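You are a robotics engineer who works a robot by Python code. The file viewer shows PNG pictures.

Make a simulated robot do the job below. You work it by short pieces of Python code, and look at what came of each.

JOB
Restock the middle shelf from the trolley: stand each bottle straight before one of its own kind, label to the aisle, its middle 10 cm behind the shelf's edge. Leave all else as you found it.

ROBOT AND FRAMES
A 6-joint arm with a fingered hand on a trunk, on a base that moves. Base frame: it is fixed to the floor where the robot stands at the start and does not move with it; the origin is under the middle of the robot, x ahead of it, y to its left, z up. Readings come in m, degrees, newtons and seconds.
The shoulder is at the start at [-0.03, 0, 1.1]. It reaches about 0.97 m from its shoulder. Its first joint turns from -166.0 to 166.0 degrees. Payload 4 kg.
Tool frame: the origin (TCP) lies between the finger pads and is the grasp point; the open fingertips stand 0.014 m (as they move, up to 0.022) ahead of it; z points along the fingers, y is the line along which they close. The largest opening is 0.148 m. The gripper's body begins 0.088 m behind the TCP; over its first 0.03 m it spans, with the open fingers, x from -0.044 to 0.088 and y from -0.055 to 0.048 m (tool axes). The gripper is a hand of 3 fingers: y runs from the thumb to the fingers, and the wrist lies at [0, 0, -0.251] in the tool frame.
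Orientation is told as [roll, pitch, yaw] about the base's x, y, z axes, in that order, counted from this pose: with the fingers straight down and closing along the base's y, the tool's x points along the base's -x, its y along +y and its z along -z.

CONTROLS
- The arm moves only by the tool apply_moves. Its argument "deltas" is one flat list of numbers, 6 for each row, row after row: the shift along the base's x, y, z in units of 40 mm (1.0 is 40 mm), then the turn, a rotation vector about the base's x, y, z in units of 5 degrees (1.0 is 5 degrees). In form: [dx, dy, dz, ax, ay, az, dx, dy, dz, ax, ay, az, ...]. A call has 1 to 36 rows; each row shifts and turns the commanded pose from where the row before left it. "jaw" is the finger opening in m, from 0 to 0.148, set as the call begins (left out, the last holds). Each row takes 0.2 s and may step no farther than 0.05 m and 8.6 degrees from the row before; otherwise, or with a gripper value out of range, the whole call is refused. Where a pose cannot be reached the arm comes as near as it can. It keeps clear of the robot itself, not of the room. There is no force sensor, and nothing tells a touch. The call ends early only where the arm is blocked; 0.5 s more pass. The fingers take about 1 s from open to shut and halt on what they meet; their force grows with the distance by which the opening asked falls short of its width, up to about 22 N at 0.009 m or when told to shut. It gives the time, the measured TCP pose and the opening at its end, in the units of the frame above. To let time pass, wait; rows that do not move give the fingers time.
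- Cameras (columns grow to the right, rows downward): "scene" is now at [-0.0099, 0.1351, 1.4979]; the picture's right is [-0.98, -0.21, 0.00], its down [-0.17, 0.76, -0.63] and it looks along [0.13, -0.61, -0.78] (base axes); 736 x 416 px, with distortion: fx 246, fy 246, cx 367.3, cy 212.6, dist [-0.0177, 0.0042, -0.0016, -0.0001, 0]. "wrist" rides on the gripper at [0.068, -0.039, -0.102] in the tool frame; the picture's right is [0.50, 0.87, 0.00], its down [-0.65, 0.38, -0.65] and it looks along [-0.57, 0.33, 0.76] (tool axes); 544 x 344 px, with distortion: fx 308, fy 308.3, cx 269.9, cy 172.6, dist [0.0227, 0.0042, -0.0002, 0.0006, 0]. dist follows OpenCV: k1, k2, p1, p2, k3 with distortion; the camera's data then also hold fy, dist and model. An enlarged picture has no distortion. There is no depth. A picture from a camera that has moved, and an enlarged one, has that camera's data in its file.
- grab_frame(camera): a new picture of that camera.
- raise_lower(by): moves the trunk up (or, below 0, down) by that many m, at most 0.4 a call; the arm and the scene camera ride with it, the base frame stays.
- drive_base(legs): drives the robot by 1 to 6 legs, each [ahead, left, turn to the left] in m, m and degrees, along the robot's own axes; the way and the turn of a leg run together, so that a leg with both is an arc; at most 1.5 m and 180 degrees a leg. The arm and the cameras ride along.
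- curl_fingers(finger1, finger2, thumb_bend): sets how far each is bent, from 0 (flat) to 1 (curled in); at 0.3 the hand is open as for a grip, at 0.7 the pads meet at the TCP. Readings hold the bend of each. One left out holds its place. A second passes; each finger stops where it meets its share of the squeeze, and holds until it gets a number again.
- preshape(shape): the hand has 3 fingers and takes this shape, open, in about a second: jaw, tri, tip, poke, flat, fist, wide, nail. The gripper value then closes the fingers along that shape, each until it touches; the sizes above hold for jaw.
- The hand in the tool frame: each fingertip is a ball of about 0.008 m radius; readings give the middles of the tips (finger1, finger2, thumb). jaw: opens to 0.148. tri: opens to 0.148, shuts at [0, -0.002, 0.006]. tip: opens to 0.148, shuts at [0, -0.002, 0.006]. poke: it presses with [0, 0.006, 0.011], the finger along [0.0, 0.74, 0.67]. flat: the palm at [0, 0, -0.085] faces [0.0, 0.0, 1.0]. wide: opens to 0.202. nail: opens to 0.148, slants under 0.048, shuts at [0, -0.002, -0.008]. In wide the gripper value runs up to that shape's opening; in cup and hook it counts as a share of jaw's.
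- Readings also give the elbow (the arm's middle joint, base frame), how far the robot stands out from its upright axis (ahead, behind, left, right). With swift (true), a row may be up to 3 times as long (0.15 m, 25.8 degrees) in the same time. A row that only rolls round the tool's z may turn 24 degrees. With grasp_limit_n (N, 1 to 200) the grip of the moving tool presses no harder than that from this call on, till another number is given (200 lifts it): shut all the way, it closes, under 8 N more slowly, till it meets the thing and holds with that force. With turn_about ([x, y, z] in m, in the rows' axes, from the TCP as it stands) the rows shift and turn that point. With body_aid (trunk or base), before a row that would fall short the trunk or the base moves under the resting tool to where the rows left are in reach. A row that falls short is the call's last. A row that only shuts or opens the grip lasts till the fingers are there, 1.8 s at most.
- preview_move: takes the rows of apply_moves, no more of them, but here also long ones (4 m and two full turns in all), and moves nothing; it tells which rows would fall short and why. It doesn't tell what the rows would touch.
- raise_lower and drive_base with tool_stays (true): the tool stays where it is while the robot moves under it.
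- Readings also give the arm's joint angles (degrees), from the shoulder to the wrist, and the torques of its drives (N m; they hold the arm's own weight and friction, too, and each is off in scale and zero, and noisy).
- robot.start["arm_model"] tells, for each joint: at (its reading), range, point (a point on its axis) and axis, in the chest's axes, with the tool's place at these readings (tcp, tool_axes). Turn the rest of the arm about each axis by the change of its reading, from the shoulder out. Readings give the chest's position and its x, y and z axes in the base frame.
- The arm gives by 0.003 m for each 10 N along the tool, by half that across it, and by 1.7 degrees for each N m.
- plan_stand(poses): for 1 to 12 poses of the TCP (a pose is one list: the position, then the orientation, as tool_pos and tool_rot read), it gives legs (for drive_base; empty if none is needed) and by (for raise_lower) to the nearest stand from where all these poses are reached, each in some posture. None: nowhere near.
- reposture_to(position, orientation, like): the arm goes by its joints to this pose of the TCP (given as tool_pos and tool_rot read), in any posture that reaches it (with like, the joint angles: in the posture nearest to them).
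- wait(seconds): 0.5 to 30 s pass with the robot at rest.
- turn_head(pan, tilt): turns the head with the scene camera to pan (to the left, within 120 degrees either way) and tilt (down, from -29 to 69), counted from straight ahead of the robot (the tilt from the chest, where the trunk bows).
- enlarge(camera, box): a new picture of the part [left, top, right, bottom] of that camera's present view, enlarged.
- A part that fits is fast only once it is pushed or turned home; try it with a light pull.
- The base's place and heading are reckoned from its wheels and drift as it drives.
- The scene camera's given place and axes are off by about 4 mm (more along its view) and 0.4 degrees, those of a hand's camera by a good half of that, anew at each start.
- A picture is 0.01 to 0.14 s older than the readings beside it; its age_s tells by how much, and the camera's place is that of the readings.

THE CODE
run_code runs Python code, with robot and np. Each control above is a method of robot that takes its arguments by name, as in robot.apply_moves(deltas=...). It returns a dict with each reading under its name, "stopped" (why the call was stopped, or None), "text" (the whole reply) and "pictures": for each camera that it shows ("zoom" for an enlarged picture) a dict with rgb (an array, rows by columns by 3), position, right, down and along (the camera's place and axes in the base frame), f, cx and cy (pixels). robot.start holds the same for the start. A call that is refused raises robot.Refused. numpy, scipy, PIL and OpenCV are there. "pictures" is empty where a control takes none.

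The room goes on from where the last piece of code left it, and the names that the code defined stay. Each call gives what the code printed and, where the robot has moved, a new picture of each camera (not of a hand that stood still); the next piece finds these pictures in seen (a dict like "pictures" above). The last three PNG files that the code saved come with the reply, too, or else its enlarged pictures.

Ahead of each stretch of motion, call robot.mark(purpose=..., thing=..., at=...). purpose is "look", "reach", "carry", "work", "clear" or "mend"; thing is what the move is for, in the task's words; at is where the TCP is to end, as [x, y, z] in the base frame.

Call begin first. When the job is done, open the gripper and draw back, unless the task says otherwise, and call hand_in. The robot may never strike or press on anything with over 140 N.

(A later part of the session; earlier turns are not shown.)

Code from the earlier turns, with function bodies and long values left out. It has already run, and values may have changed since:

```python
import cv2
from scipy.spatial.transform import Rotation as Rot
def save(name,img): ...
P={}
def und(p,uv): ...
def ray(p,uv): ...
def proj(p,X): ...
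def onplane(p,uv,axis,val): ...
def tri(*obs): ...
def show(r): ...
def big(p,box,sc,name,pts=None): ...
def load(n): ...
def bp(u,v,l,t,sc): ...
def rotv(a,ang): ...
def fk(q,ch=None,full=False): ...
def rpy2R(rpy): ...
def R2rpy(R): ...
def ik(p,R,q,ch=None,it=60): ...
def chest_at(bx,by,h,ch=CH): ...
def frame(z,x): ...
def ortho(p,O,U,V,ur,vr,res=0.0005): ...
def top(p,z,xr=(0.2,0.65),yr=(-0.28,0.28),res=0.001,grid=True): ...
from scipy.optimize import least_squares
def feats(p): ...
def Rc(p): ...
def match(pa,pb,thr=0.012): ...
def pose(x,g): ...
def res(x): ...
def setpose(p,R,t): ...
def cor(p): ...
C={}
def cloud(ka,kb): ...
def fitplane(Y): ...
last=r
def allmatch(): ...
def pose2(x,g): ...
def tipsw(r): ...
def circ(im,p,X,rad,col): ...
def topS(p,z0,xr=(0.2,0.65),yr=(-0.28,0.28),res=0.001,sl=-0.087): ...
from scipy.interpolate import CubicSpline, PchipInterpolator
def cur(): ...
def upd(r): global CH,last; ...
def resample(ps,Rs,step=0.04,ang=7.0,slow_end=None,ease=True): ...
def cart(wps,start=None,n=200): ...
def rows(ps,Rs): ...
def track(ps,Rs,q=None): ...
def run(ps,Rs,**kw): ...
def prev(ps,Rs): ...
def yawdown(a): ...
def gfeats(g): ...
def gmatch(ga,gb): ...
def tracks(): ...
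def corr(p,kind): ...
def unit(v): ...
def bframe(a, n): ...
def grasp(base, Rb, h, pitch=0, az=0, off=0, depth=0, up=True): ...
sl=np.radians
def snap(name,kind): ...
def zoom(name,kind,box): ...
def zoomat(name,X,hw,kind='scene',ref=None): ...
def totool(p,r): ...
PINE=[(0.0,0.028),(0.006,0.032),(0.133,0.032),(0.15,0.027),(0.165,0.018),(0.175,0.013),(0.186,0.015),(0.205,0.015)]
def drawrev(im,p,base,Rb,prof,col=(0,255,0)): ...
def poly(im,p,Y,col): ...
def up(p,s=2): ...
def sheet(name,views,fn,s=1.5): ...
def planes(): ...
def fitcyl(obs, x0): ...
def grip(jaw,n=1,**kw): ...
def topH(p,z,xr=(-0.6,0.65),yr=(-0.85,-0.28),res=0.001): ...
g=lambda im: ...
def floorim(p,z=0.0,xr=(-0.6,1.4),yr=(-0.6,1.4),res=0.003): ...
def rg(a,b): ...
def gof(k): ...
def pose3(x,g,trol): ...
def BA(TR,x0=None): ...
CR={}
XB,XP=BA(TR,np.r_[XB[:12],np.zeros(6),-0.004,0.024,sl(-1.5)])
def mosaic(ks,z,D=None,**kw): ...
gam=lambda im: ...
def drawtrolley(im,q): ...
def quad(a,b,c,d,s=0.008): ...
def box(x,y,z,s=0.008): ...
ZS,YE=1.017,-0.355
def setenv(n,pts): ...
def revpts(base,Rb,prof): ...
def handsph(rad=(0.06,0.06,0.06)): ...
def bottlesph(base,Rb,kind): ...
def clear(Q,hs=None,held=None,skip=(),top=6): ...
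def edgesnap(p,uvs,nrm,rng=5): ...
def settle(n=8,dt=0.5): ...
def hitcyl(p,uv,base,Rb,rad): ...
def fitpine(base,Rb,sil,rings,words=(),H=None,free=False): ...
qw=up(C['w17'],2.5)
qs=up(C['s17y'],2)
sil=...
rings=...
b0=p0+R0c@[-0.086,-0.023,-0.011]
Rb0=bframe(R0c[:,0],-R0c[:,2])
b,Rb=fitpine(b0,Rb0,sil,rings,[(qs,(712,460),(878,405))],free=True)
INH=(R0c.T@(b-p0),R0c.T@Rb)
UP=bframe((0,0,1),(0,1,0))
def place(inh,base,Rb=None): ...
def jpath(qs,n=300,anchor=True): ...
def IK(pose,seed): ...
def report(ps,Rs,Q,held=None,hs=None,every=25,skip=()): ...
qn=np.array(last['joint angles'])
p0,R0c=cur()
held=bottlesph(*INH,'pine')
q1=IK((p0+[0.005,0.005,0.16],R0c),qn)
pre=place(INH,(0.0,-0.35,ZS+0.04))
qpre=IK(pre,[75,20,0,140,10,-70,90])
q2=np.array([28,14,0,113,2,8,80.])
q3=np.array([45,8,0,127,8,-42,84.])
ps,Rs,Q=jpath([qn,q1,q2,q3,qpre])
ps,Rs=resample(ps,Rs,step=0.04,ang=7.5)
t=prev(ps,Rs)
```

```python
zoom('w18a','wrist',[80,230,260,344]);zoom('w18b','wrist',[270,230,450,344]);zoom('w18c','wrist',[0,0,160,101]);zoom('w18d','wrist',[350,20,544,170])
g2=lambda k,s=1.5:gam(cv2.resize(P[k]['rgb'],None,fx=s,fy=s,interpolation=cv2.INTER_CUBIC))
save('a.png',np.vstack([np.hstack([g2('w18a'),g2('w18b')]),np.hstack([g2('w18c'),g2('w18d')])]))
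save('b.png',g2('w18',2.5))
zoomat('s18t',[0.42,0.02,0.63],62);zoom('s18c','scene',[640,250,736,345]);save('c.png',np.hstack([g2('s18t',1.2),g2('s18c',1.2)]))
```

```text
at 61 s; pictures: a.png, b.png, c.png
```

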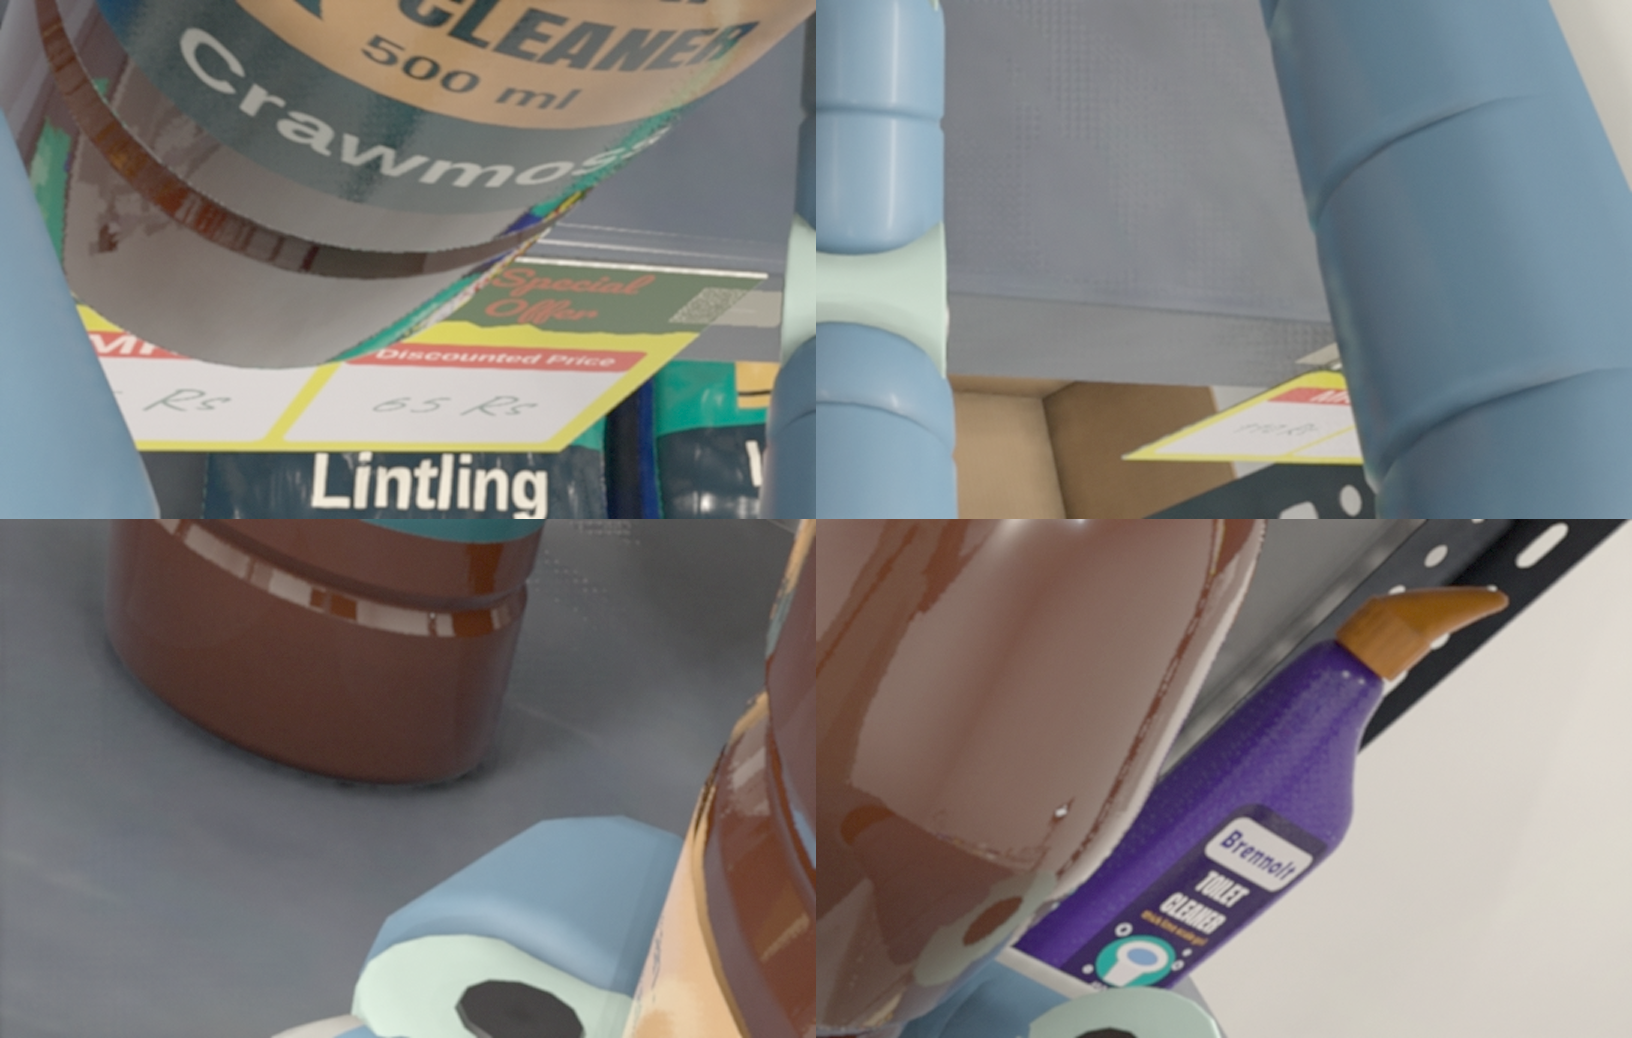

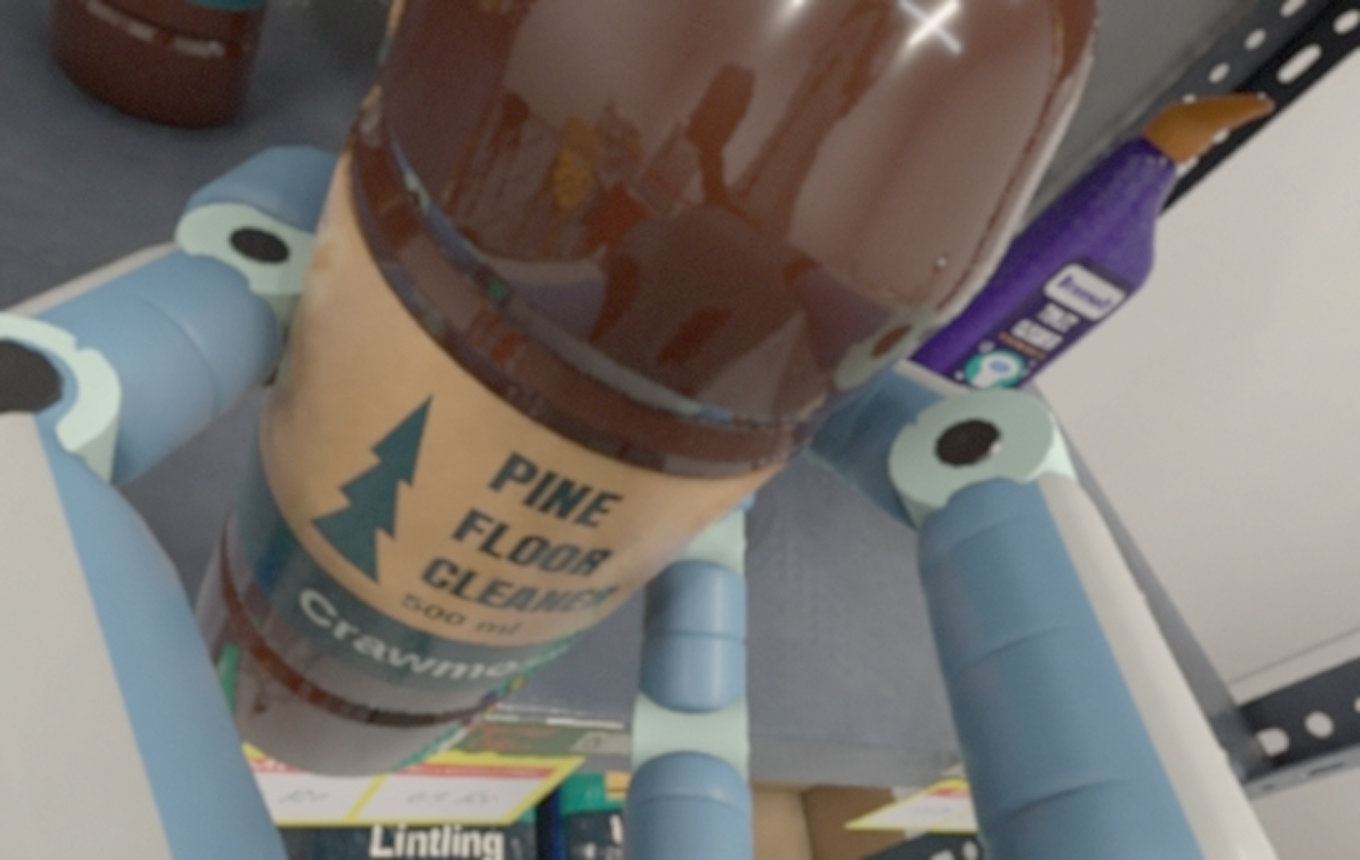

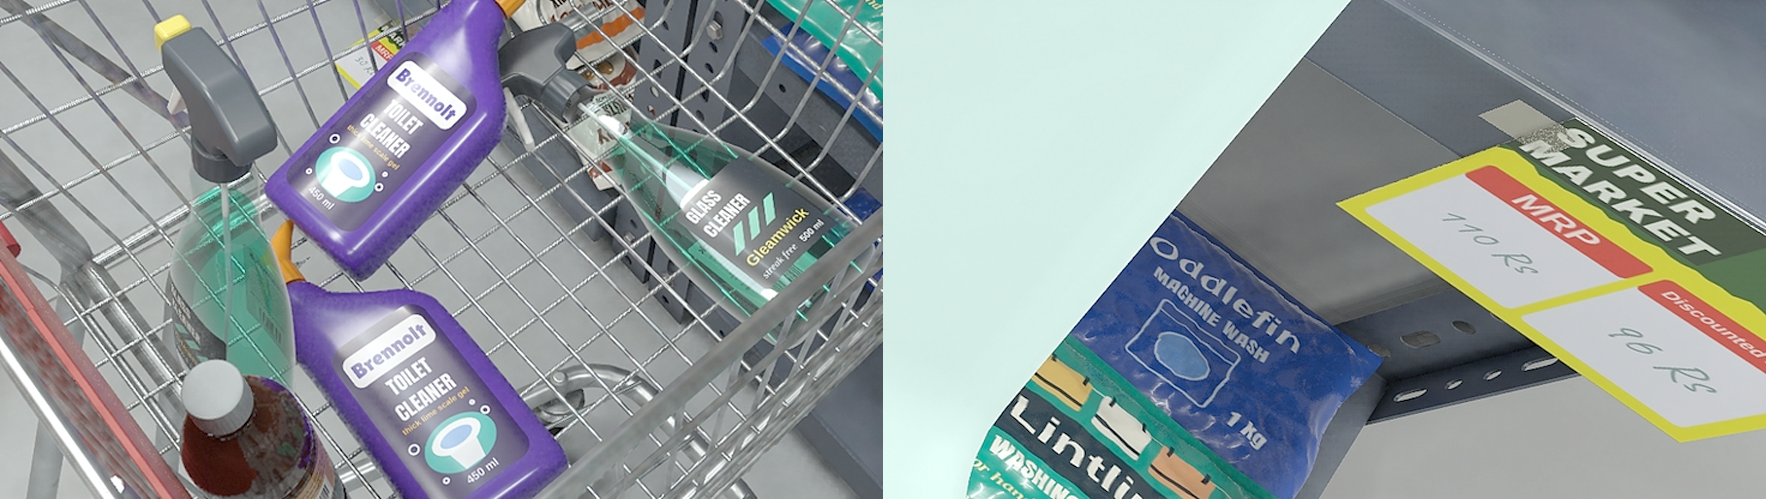

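```python
for k in ('s7a','s7b','s7c','s7d','s7'): C[k]=CR[k]
print('mid tag BR',tri((C['w18a'],(560/1.5,451/1.5)),(C['s7d'],(349,162))))
print('mid tag TR',tri((C['w18a'],(767/1.5,275/1.5)),(C['s7d'],(415,107))))
print('tag3 BL',tri((C['w18b'],((1122-816)/1.5,458/1.5)),(C['s7d'],(535,289)),(CR['z0b'],(334,382))))
print('toilet2 brenn',tri((C['w18d'],((1260-816)/1.5,(855-519)/1.5)),(CR['z0b'],(451,175))))
print('toilet2 bowl',tri((C['w18d'],((1142-816)/1.5,(957-519)/1.5)),(CR['z0b'],(426,215))))
for z in (1.01,1.015,1.02):
    print(z,'w',[onplane(C['w18b'],((u-816)/1.5,v/1.5),2,z)[:2] for u,v in [(950,290),(1330,322)]],[onplane(C['w18a'],(u/1.5,v/1.5),2,z)[:2] for u,v in [(570,240),(780,259)]],
      's',[onplane(C['s18c'],((u-883)/1.2,v/1.2),2,z)[:2] for u,v in [(1400,15),(1560,108),(1740,210)]])
    print('   pine base w',[onplane(C['w18c'],(u/1.5,(v-519)/1.5),2,z)[:2] for u,v in [(135,672),(230,741),(330,777),(420,783),(480,765)]])
    print('   pine base s',[onplane(C['s7b'],(u-736,v),2,z)[:2] for u,v in [(1068,322),(1090,343),(1115,351),(1135,347)]])
qw=up(C['w18'],2.5)
sil=[(qw,uv) for uv in [(343,160),(295,310),(261,430),(232,515),(770,478),(680,555),(590,628),(540,668)]]
rings=[('top',qw,uv) for uv in [(350,200),(400,300),(480,385),(580,450),(680,477),(740,477)]]+[('bt',qw,uv) for uv in [(262,465),(295,540),(370,603),(470,640),(540,643)]]+[('bb',qw,uv) for uv in [(240,570),(290,630),(380,680),(450,689)]]+[('base',qw,uv) for uv in [(260,752),(340,774),(400,768)]]
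p0,R0c=cur()
HP=dict(top=0.1191,bt=0.0748,bb=0.0552,base=0.002)
b,Rb=fitpine(p0+R0c@INH[0],R0c@INH[1],sil,rings,[(C['w18a'],(180/1.5,45/1.5),(668/1.5,135/1.5))],H=HP)
print(b,Rb);INH2=(R0c.T@(b-p0),R0c.T@Rb);print(INH2)
sheet('a.png',[C['w18']],lambda im,q:drawrev(im,q,b,Rb,PINE))
```

```text
mid tag BR (array([-0.097, -0.355,  0.917]), array([0.002, 0.002]))
mid tag TR (array([-0.093, -0.355,  1.016]), array([0.002, 0.002]))
tag3 BL (array([-0.28 , -0.358,  0.913]), array([0.003, 0.002, 0.002]))
toilet2 brenn (array([-0.387, -0.604,  1.121]), array([0.001, 0.001]))
toilet2 bowl (array([-0.389, -0.605,  1.053]), array([0.002, 0.002]))
1.01 w [array([-0.145, -0.357]), array([-0.255, -0.357])] [array([-0.058, -0.359]), array([-0.098, -0.359])] s [array([-0.225, -0.36 ]), array([-0.278, -0.362]), array([-0.332, -0.366])]
   pine base w [array([ 0.118, -0.585]), array([ 0.1  , -0.575]), array([ 0.084, -0.576]), array([ 0.071, -0.585]), array([ 0.063, -0.599])]
   pine base s [array([-0.01, -0.6 ]), array([-0.036, -0.584]), array([-0.054, -0.591]), array([-0.062, -0.612])]
1.015 w [array([-0.141, -0.355]), array([-0.248, -0.355])] [array([-0.056, -0.357]), array([-0.095, -0.357])] s [array([-0.223, -0.353]), array([-0.276, -0.355]), array([-0.329, -0.359])]
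   pine base w [array([ 0.116, -0.577]), array([ 0.099, -0.568]), array([ 0.083, -0.568]), array([ 0.07 , -0.577]), array([ 0.063, -0.591])]
   pine base s [array([-0.011, -0.59 ]), array([-0.036, -0.574]), array([-0.054, -0.581]), array([-0.062, -0.602])]
1.02 w [array([-0.137, -0.353]), array([-0.241, -0.353])] [array([-0.054, -0.355]), array([-0.092, -0.355])] s [array([-0.221, -0.346]), array([-0.274, -0.348]), array([-0.326, -0.351])]
   pine base w [array([ 0.114, -0.57 ]), array([ 0.097, -0.56 ]), array([ 0.082, -0.561]), array([ 0.069, -0.57 ]), array([ 0.062, -0.583])]
   pine base s [array([-0.011, -0.58 ]), array([-0.036, -0.565]), array([-0.053, -0.571]), array([-0.061, -0.592])]
rms 0.38021920502883755 rad 0.0313988792667755 {'top': np.float64(0.11910457436245067), 'bt': np.float64(0.07479582128346854), 'bb': np.float64(0.05521176951442338), 'base': np.float64(0.0019881712127978045)}
[-0.002 -0.352  1.057] [[ 1.    -0.009  0.005]
 [ 0.008  0.997  0.073]
 [-0.006 -0.073  0.997]]
(array([-0.09 , -0.027, -0.006]), array([[ 0.012, -0.133,  0.991],
       [-0.98 ,  0.197,  0.038],
       [-0.201, -0.971, -0.128]]))
at 61 s; pictures: a.png
```

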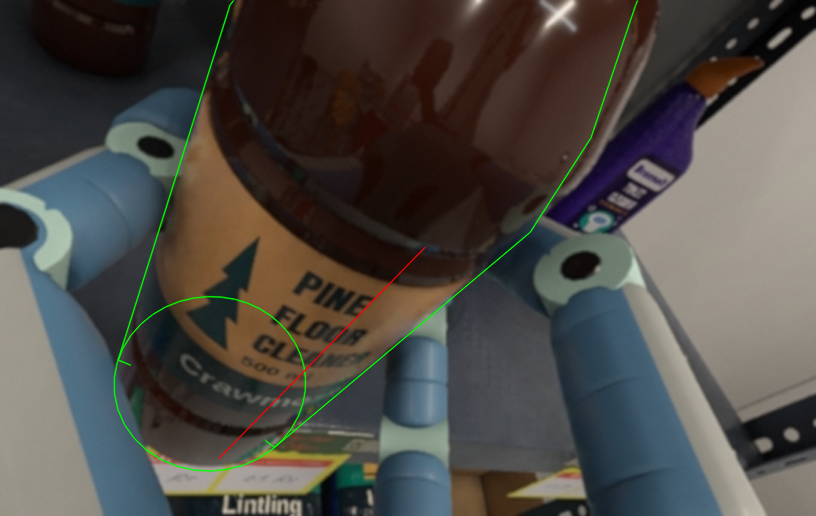

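```python
ZS,YE=1.015,-0.356;YT=YE-0.10
setenv('board',box((-0.54,1.2),(-0.79,YE),(ZS-0.045,ZS)))
INH=INH2;xt=-0.034
F=place(INH,(xt,YT,ZS-0.001))
robot.mark(purpose='carry',thing='pine floor cleaner bottle',at=[float(v) for v in F[0]])
wps=[place(INH,(xt+0.008,YT+0.03,ZS+0.026)),place(INH,(xt,YT,ZS+0.011)),F]
ps,Rs=resample(*cart(wps),step=0.022,ang=3,slow_end=(0.012,0.005))
Q,E=track(ps,Rs);print(len(ps),E.max(),Q[-1]);clear(Q,None,bottlesph(*INH,'pine'))
r=run(ps,Rs);show(r);print(r['fingertips'])
snap('w19','wrist');p0,R0c=cur()
sheet('a.png',[C['w19']],lambda im,q:drawrev(im,q,p0+R0c@INH[0],R0c@INH[1],PINE),2.5)
```

```text
12 7.670405483953119e-06 [ 76.74   25.998   0.    120.876  30.677 -51.278  80.146]
clear: bottle-board -3@11, fing-board 29@11, hand-board 56@11, fing-stock 81@10, bottle-stock 87@9, bottle-upper 105@1
err [ 0.09   1.002 -0.194] [-0.173 -0.109 -0.472]
stopped None
clock 63.7
tool_pos [-0.0607, -0.4671, 1.1035]
tool_rot [15.8, 82.5, 93.8]
finger_gap 0.048
bend [0.7, 0.69, 0.45]
joint angles [76.5, 26.0, 0.0, 120.9, 31.3, -51.6, 80.0]
joint torques [3.54, -19.19, -1.14, -6.79, -0.11, -2.25, 0.11]
elbow [-0.0179, -0.0107, 1.4085]
robot x, y, heading [-0.0853, 0.1824, 0.2]
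trunk travel left (down, up) [-0.251, 0.065]
chest position [-0.1436, 0.1831, 1.1048]
head pan, tilt [-34.9, 52.1]
[[0.0041, 0.0089, 0.0052], [-0.0063, 0.0092, 0.0061], [0.0005, -0.0592, 0.0052]]
at 64 s; pictures: scene, wrist, a.png
```

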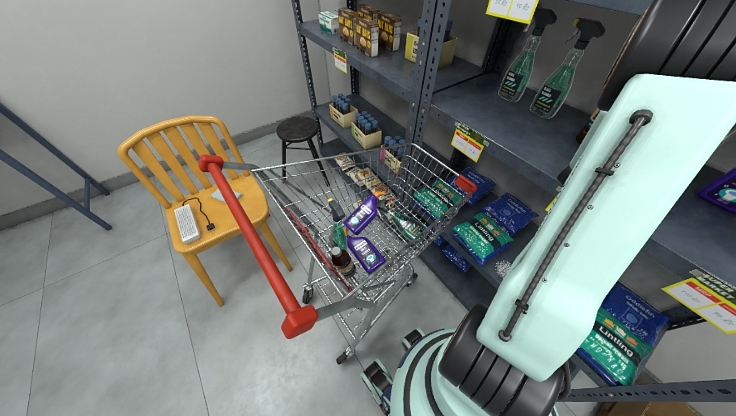

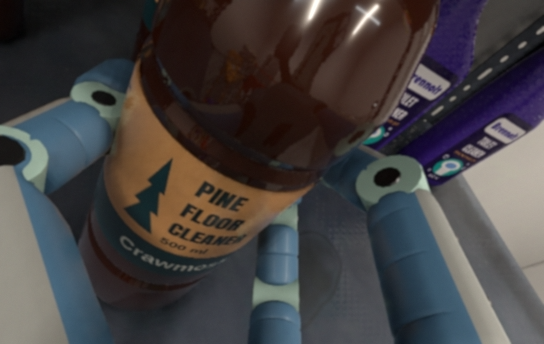

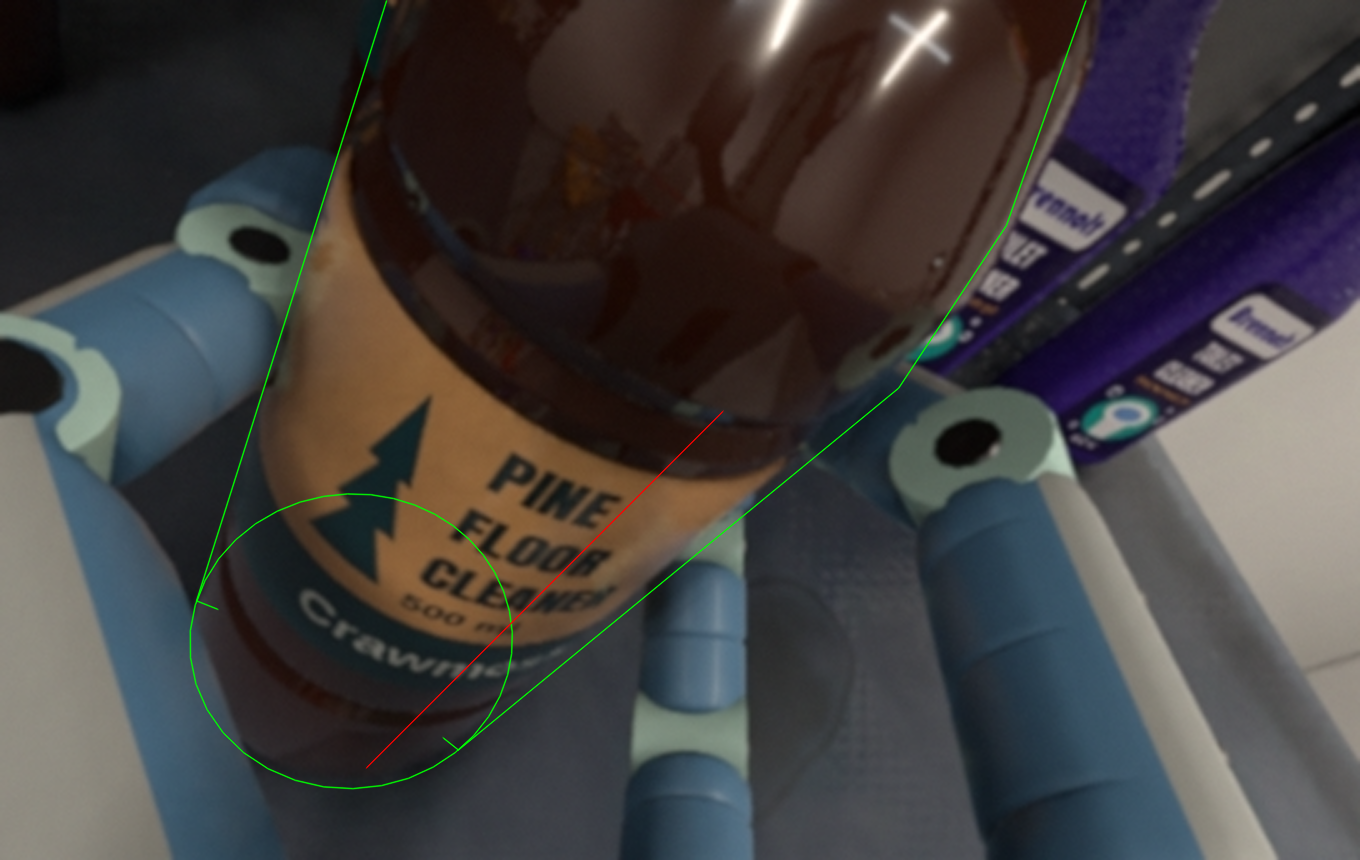

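```python
def lower(t0,step=0.002,nmax=5,thr=0.45):
    for i in range(nmax):
        r=upd(robot.apply_moves(deltas=[0,0,-step/0.04,0,0,0]));t=r['joint torques']
        print(r['clock'],r['tool_pos'],r['tool_rot'],t)
        if abs(t[5])<abs(t0)-thr or r['stopped']: break
    return r
r=lower(-2.2,0.0025,4)
snap('w20','wrist');save('a.png',np.hstack([gam(P['w19']['rgb']),gam(P['w20']['rgb'])]))
```

```text
64.1 [-0.0616, -0.4666, 1.0999] [15.8, 82.5, 94.0] [3.5, -19.13, -0.85, -6.88, -0.25, -2.21, 0.16]
64.7 [-0.0596, -0.4686, 1.0992] [15.5, 82.6, 93.7] [4.21, -16.95, -1.07, -5.5, -0.15, -1.3, 0.12]
at 65 s; pictures: scene, wrist, a.png
```

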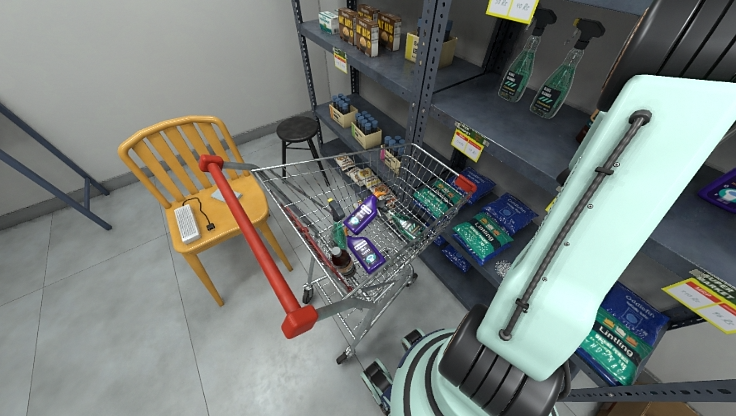

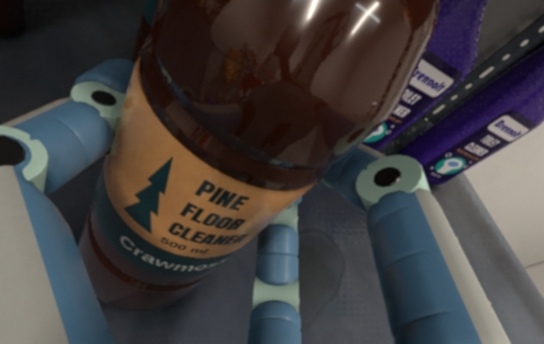

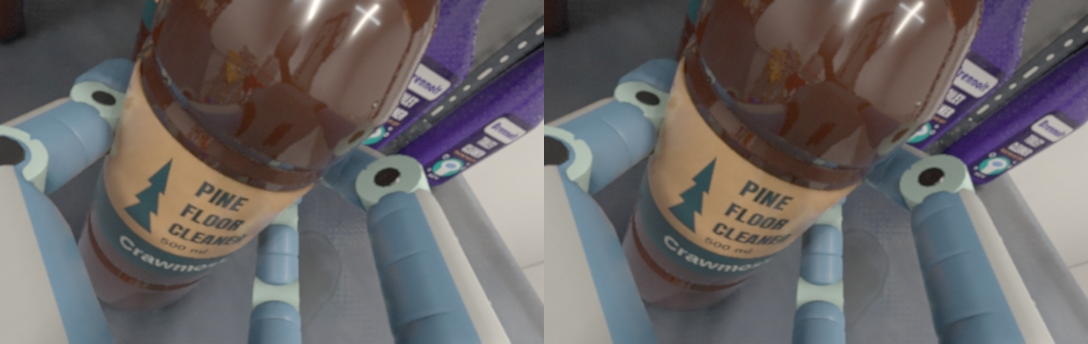

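```python
ZS=1.0105
for k in ('w10','w10z','w11','w13','w13z'): C[k]=corr(P[k],'wrist')
zoomat('s20a',[0.38,0.07,0.62],42);zoomat('s20b',[0.51,-0.02,0.64],42);zoomat('s20g',[0.39,-0.13,0.63],42)
ims=[topS(C[k],0.602,xr=(0.22,0.62),yr=(-0.24,0.24),res=0.0007) for k in ('z3','s18t','w6z')]+[topS(C['s18t'],0.626,xr=(0.22,0.62),yr=(-0.24,0.24),res=0.0007)]
save('a.png',np.vstack([np.hstack(ims[:2]),np.hstack(ims[2:])]))
save('b.png',np.vstack([np.hstack([P['s20a']['rgb'],P['s20b']['rgb']]),np.hstack([P['s20g']['rgb'],P['s18t']['rgb']])]))
```

```text
at 65 s; pictures: a.png, b.png
```

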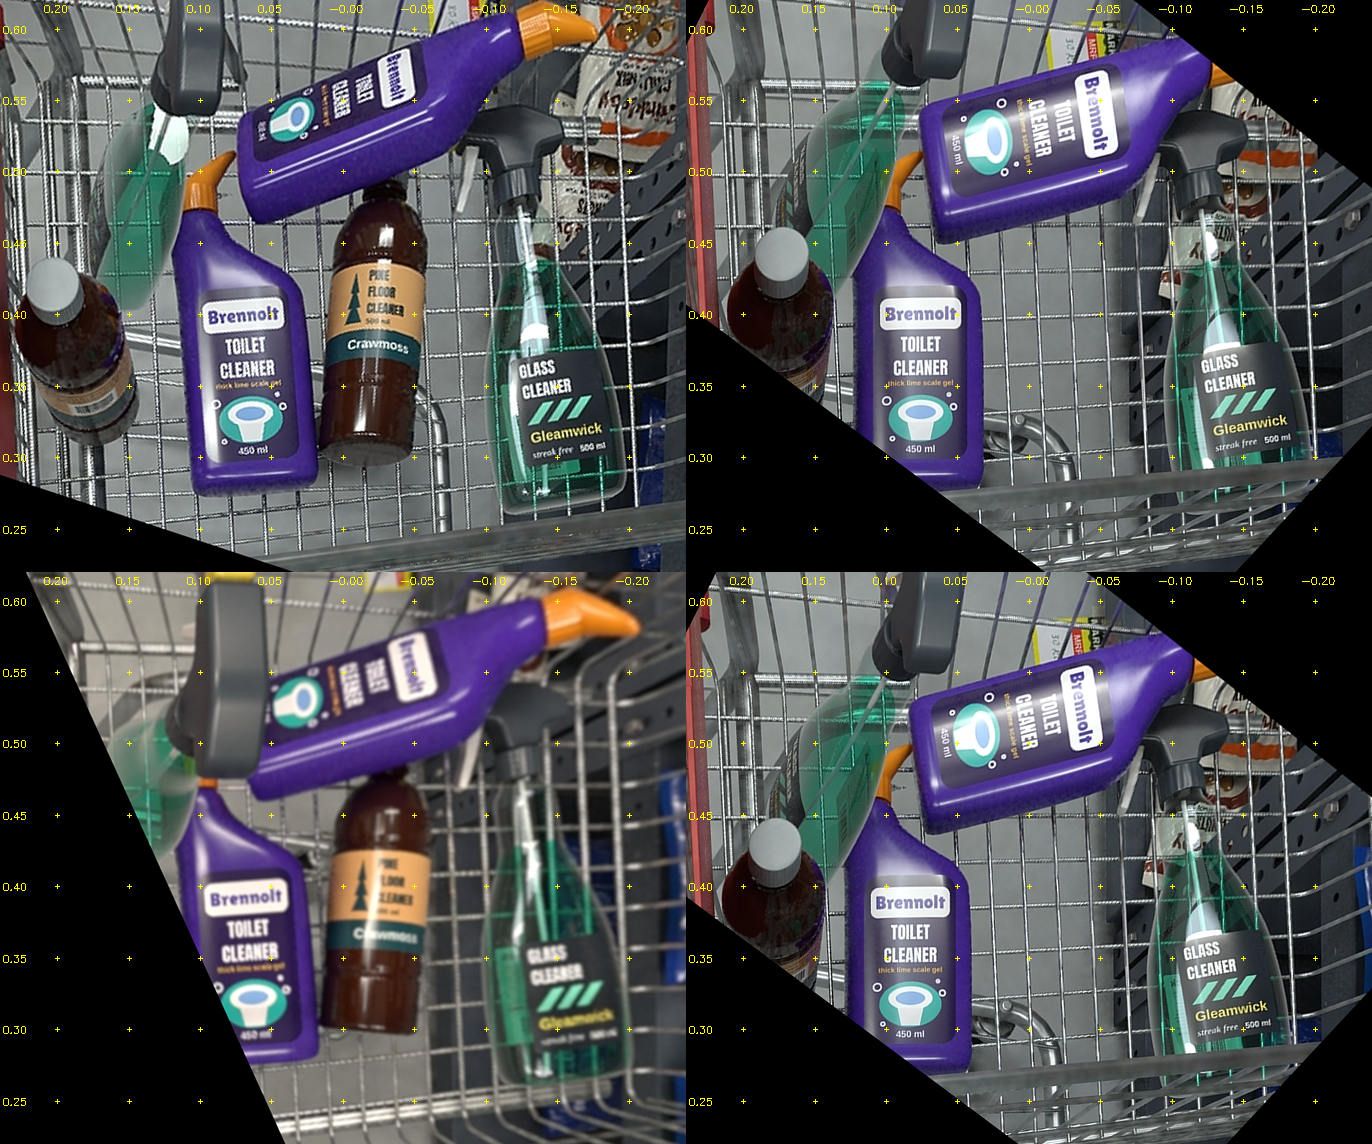

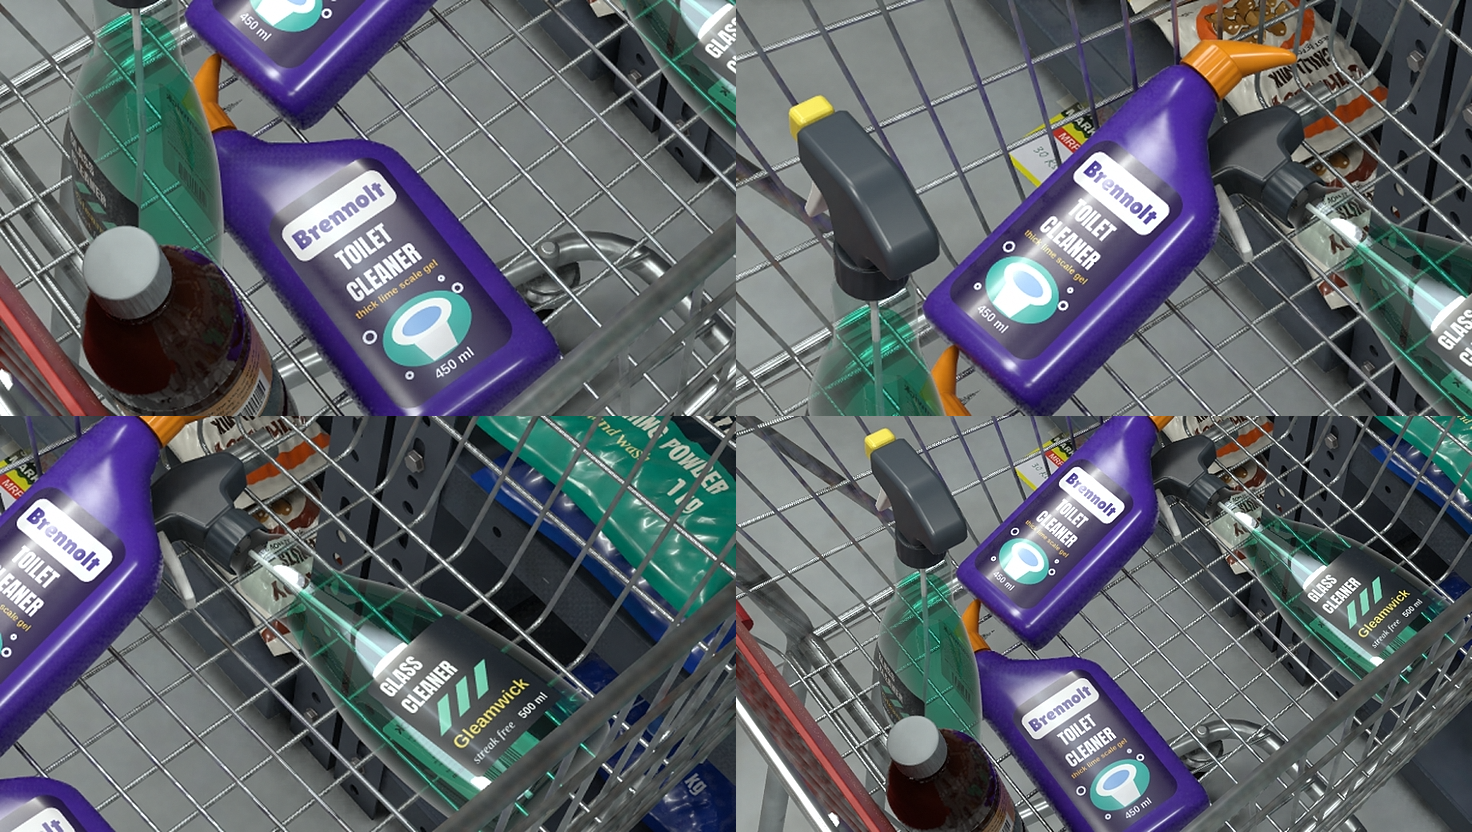

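```python
TPL={}
def surf(kind,u,h):
    t=TPL[kind];return np.stack([u,t['n0']-t['k']*u**2-t.get('kh',0)*np.maximum(h-t.get('h0',0),0)**2,h],-1)
def rect(p,kind,pose,pad=0.0):
    t=TPL[kind];res=t['res'];us=np.arange(t['u'][1]+pad,t['u'][0]-pad,-res);hs=np.arange(t['h'][1]+pad,t['h'][0]-pad,-res)
    uu,hh=np.meshgrid(us,hs);X=pose[0]+surf(kind,uu,hh)@pose[1].T
    m=proj(p,X.reshape(-1,3)).reshape(uu.shape+(2,)).astype(np.float32)
    return cv2.remap(p['rgb'],m[...,0],m[...,1],cv2.INTER_CUBIC),m,us,hs
A0=(np.array([0.281,0.0615,0.5985]),bframe((np.cos(sl(5)),np.sin(sl(5)),-0.007),(0,0.085,0.996)))
Gl0=(np.array([0.266,-0.151,0.6185]),bframe((np.cos(sl(7.5)),np.sin(sl(7.5)),-0.003),(0,0.08,0.997)))
for nm,ps_ in (('A',A0),('G',Gl0)):
    Y=(XP-ps_[0])@ps_[1];m=(abs(Y[:,0])<0.033)&(Y[:,2]>0.015)&(Y[:,2]<(0.135 if nm=='A' else 0.1))&(abs(Y[:,1]-0.022)<0.012);Y=Y[m]
    Am=np.c_[np.ones(len(Y)),Y[:,0],Y[:,2]-0.07,Y[:,0]**2];w=np.ones(len(Y))
    for _ in range(10):
        co=np.linalg.lstsq(Am*w[:,None],Y[:,1]*w,rcond=None)[0];w=1/np.sqrt(1+((Am@co-Y[:,1])/0.001)**2)
    print(nm,len(Y),np.round(co,4))
TPL['toilet']=dict(n0=0.023,k=3.0,u=(-0.033,0.033),h=(0.012,0.14),res=0.0003)
TPL['glass']=dict(n0=0.026,k=4.0,u=(-0.032,0.032),h=(0.018,0.1),res=0.0003)
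out=[]
for kind,ps_,ks in (('toilet',A0,['z7','z10','z17','z20','w6a']),('glass',Gl0,['z9','z1','z21','w6b','w7b'])):
    row=np.hstack([rect(C[k],kind,ps_,0.016)[0] for k in ks]);out.append(row)
Wd=max(o.shape[1] for o in out);save('a.png',np.vstack([np.pad(o,((0,0),(0,Wd-o.shape[1]),(0,0))) for o in out]))
```

```text
A 210 [ 0.023  0.002  0.003 -0.906]
G 99 [ 0.026 -0.004 -0.002 -2.696]
at 65 s; pictures: a.png
```

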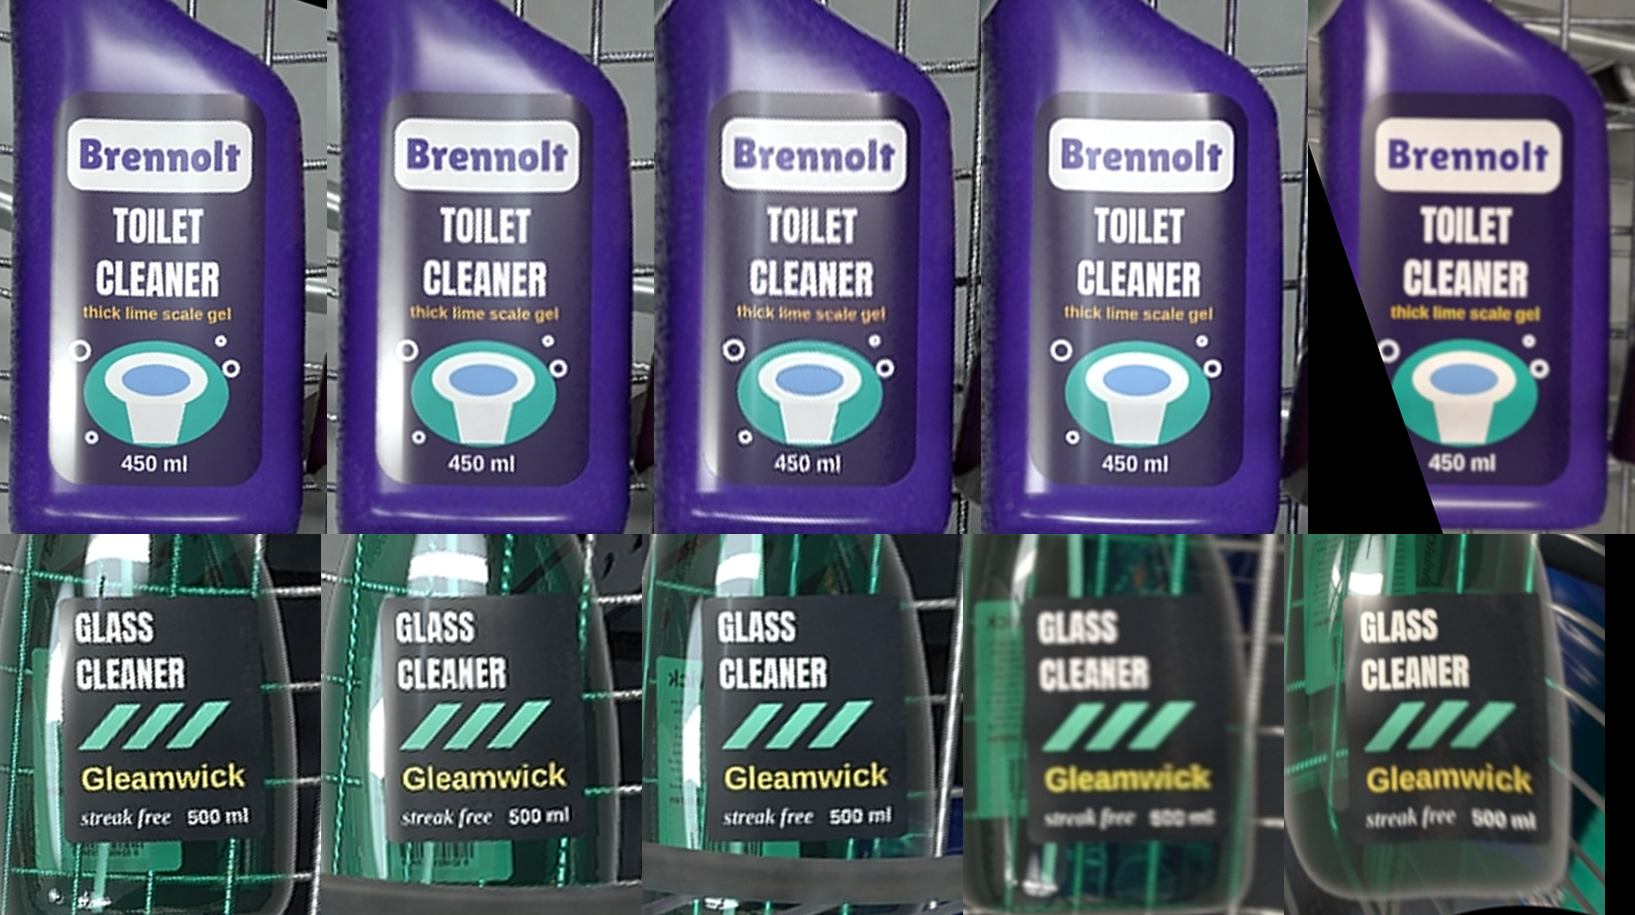

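```python
TPL['toilet']['k']=1.0;TPL['glass']['k']=2.8
def nudge(pose,du=0,dn=0,dh=0,rn=0):
    return (pose[0]+pose[1]@[du,dn,dh],pose[1]@Rot.from_rotvec([0,sl(rn),0]).as_matrix())
A0=nudge(A0,du=0.003,rn=-1.0);Gl0=nudge(Gl0,du=-0.002,rn=0.8)
def gray(im):
    g=cv2.cvtColor(im,cv2.COLOR_RGB2GRAY).astype(np.float32);g=cv2.GaussianBlur(g,(0,0),1.0);g=g-cv2.GaussianBlur(g,(0,0),10)
    return g/np.sqrt(cv2.GaussianBlur(g*g,(0,0),14)+25)
for kind,ps_,k in (('toilet',A0,'z20'),('glass',Gl0,'z9')):
    im,m,us,hs=rect(C[k],kind,ps_);t=TPL[kind];t['im']=im;t['g']=gray(im);t['us']=us;t['hs']=hs
    raw=cv2.GaussianBlur(cv2.cvtColor(im,cv2.COLOR_RGB2GRAY),(0,0),1.5);mask=np.zeros_like(raw);b=26 if kind=='toilet' else 24;mask[b:-b,b:-b]=1
    t['pts']=cv2.goodFeaturesToTrack(raw,70,0.05,14,mask=mask,blockSize=7).reshape(-1,2).astype(int)
def labelfit(kind,pose,views,search=(40,16,8,5),prior=None,verbose=True,extra=None):
    t=TPL[kind];hw=20
    pose0=pose
    for it,sr in enumerate(search):
        obs=[]
        for p in views:
            im,m,us,hs=rect(p,kind,pose,(sr+4)*t['res']);g=gray(im);o=int(round((us[0]-t['us'][0])/t['res']));o2=int(round((hs[0]-t['hs'][0])/t['res']))
            loc=[]
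            for u,v in t['pts']:
                tp=t['g'][v-hw:v+hw+1,u-hw:u+hw+1];win=g[v+o2-hw-sr:v+o2+hw+sr+1,u+o-hw-sr:u+o+hw+sr+1]
                cc=cv2.matchTemplate(win,tp,cv2.TM_CCOEFF_NORMED);_,mx,_,(i,j)=cv2.minMaxLoc(cc)
                if mx<0.62 or i in(0,2*sr) or j in(0,2*sr): continue
                di=0.5*(cc[j,i-1]-cc[j,i+1])/(cc[j,i-1]-2*mx+cc[j,i+1]-1e-9);dj=0.5*(cc[j-1,i]-cc[j+1,i])/(cc[j-1,i]-2*mx+cc[j+1,i]-1e-9)
                uv=cv2.getRectSubPix(m[...,0],(1,1),(float(u+o+i-sr+di),float(v+o2+j-sr+dj)))[0,0],cv2.getRectSubPix(m[...,1],(1,1),(float(u+o+i-sr+di),float(v+o2+j-sr+dj)))[0,0]
                loc.append((surf(kind,t['us'][u],t['hs'][v]),)+ray(p,uv))
            obs.append(loc)
        if sum(map(len,obs))<6: print('too few',list(map(len,obs)));return pose
        X,O,D=[np.array([o[i] for l in obs for o in l]) for i in range(3)];cen=np.array([0,0.02,0.07])
        def un(x): 
            R=pose0[1]@Rot.from_rotvec(x[3:]).as_matrix();return pose0[0]+pose0[1]@cen+x[:3]-R@cen,R
        def f(x):
            b,R=un(x);e=np.cross(b+X@R.T-O,D)*1e3/0.3;n=np.linalg.norm(e,axis=1)
            e=e*(np.sqrt(np.log1p(n**2/4)*4)/(n+1e-9))[:,None]*0.5
            return np.r_[e.ravel(),x/np.array(prior or [0.03]*3+[0.4]*3),extra(b,R) if extra else []]
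        x0=np.zeros(6) if it==0 else s.x
        s=least_squares(f,x0,x_scale=[0.001]*3+[0.02]*3);pose=un(s.x)
    if verbose:
        e=np.linalg.norm(np.cross(pose[0]+X@pose[1].T-O,D),axis=1)*1e3
        print(kind,'n',list(map(len,obs)),'med mm %.2f'%np.median(e),'base',pose[0],'up',pose[1][:,2],'normal',pose[1][:,1])
    return pose
TOI=np.array([(-0.040,0),(-0.0425,0.005),(-0.0425,0.13),(-0.035,0.143),(0.005,0.172),(0.012,0.19),(0.012,0.21),(-0.008,0.238),(0.0,0.24),(0.036,0.212),(0.037,0.19),(0.0425,0.165),(0.0425,0.005),(0.04,0),(-0.040,0)])
GLA=np.array([(-0.038,0),(-0.045,0.01),(-0.044,0.06),(-0.034,0.12),(-0.02,0.17),(-0.014,0.2),(-0.015,0.235),(-0.035,0.245),(-0.03,0.268),(0.05,0.262),(0.05,0.245),(0.015,0.235),(0.014,0.2),(0.02,0.17),(0.034,0.12),(0.044,0.06),(0.045,0.01),(0.038,0),(-0.038,0)])
def drawflat(im,q,kind,pose,col=(0,255,0)):
    O=TOI if kind=='toilet' else GLA
    Y=np.vstack([np.linspace(a,b,6) for a,b in zip(O,O[1:])]);poly(im,q,pose[0]+np.c_[Y[:,0],0*Y[:,0],Y[:,1]]@pose[1].T,col)
    t=TPL[kind];Z=np.array([(t['u'][0],t['h'][0]),(t['u'][1],t['h'][0]),(t['u'][1],t['h'][1]),(t['u'][0],t['h'][1]),(t['u'][0],t['h'][0])]);Z=np.vstack([np.linspace(a,b,8) for a,b in zip(Z,Z[1:])])
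    poly(im,q,pose[0]+surf(kind,Z[:,0],Z[:,1])@pose[1].T,(255,0,0))
Ap=labelfit('toilet',(np.array([0.281,0.079,0.597]),bframe((1,0,0),(0,0.085,1))),[C['s20a']],prior=[0.03,0.03,0.001,0.02,0.4,0.02])
Bp0=labelfit('toilet',(np.array([0.497,0.062,0.605]),bframe((0.27,-0.89,0.37),(0.45,0.484,0.751))),[C['z8'],C['z21'],C['z16'],C['w6a'],C['w6b'],C['z1']])
Bp=labelfit('toilet',(np.array([0.49,0.072,0.605]),bframe((0.2,-0.93,0.28),(0.1,0.3,0.95))),[C['s20b']])
Gp=labelfit('glass',Gl0,[C['s20g']],prior=[0.03,0.03,0.001,0.02,0.4,0.02])
def dr(im,q): drawflat(im,q,'toilet',Ap);drawflat(im,q,'toilet',Bp);drawflat(im,q,'glass',Gp)
sheet('a.png',[C['s20a'],C['s20b'],C['s20g'],C['s18t']],dr,1.7)
```

```text
toilet n [55] med mm 0.06 base [0.279 0.081 0.597] up [ 1.    -0.002  0.002] normal [-0.002  0.104  0.995]
toilet n [55, 55, 55, 28, 51, 55] med mm 0.16 base [0.499 0.066 0.602] up [ 0.177 -0.871  0.459] normal [0.447 0.487 0.751]
toilet n [54] med mm 0.04 base [0.5   0.068 0.593] up [ 0.147 -0.951  0.271] normal [-0.055  0.266  0.962]
glass n [53] med mm 0.21 base [ 0.267 -0.148  0.621] up [ 0.99   0.135 -0.04 ] normal [0.022 0.133 0.991]
at 65 s; pictures: a.png
```

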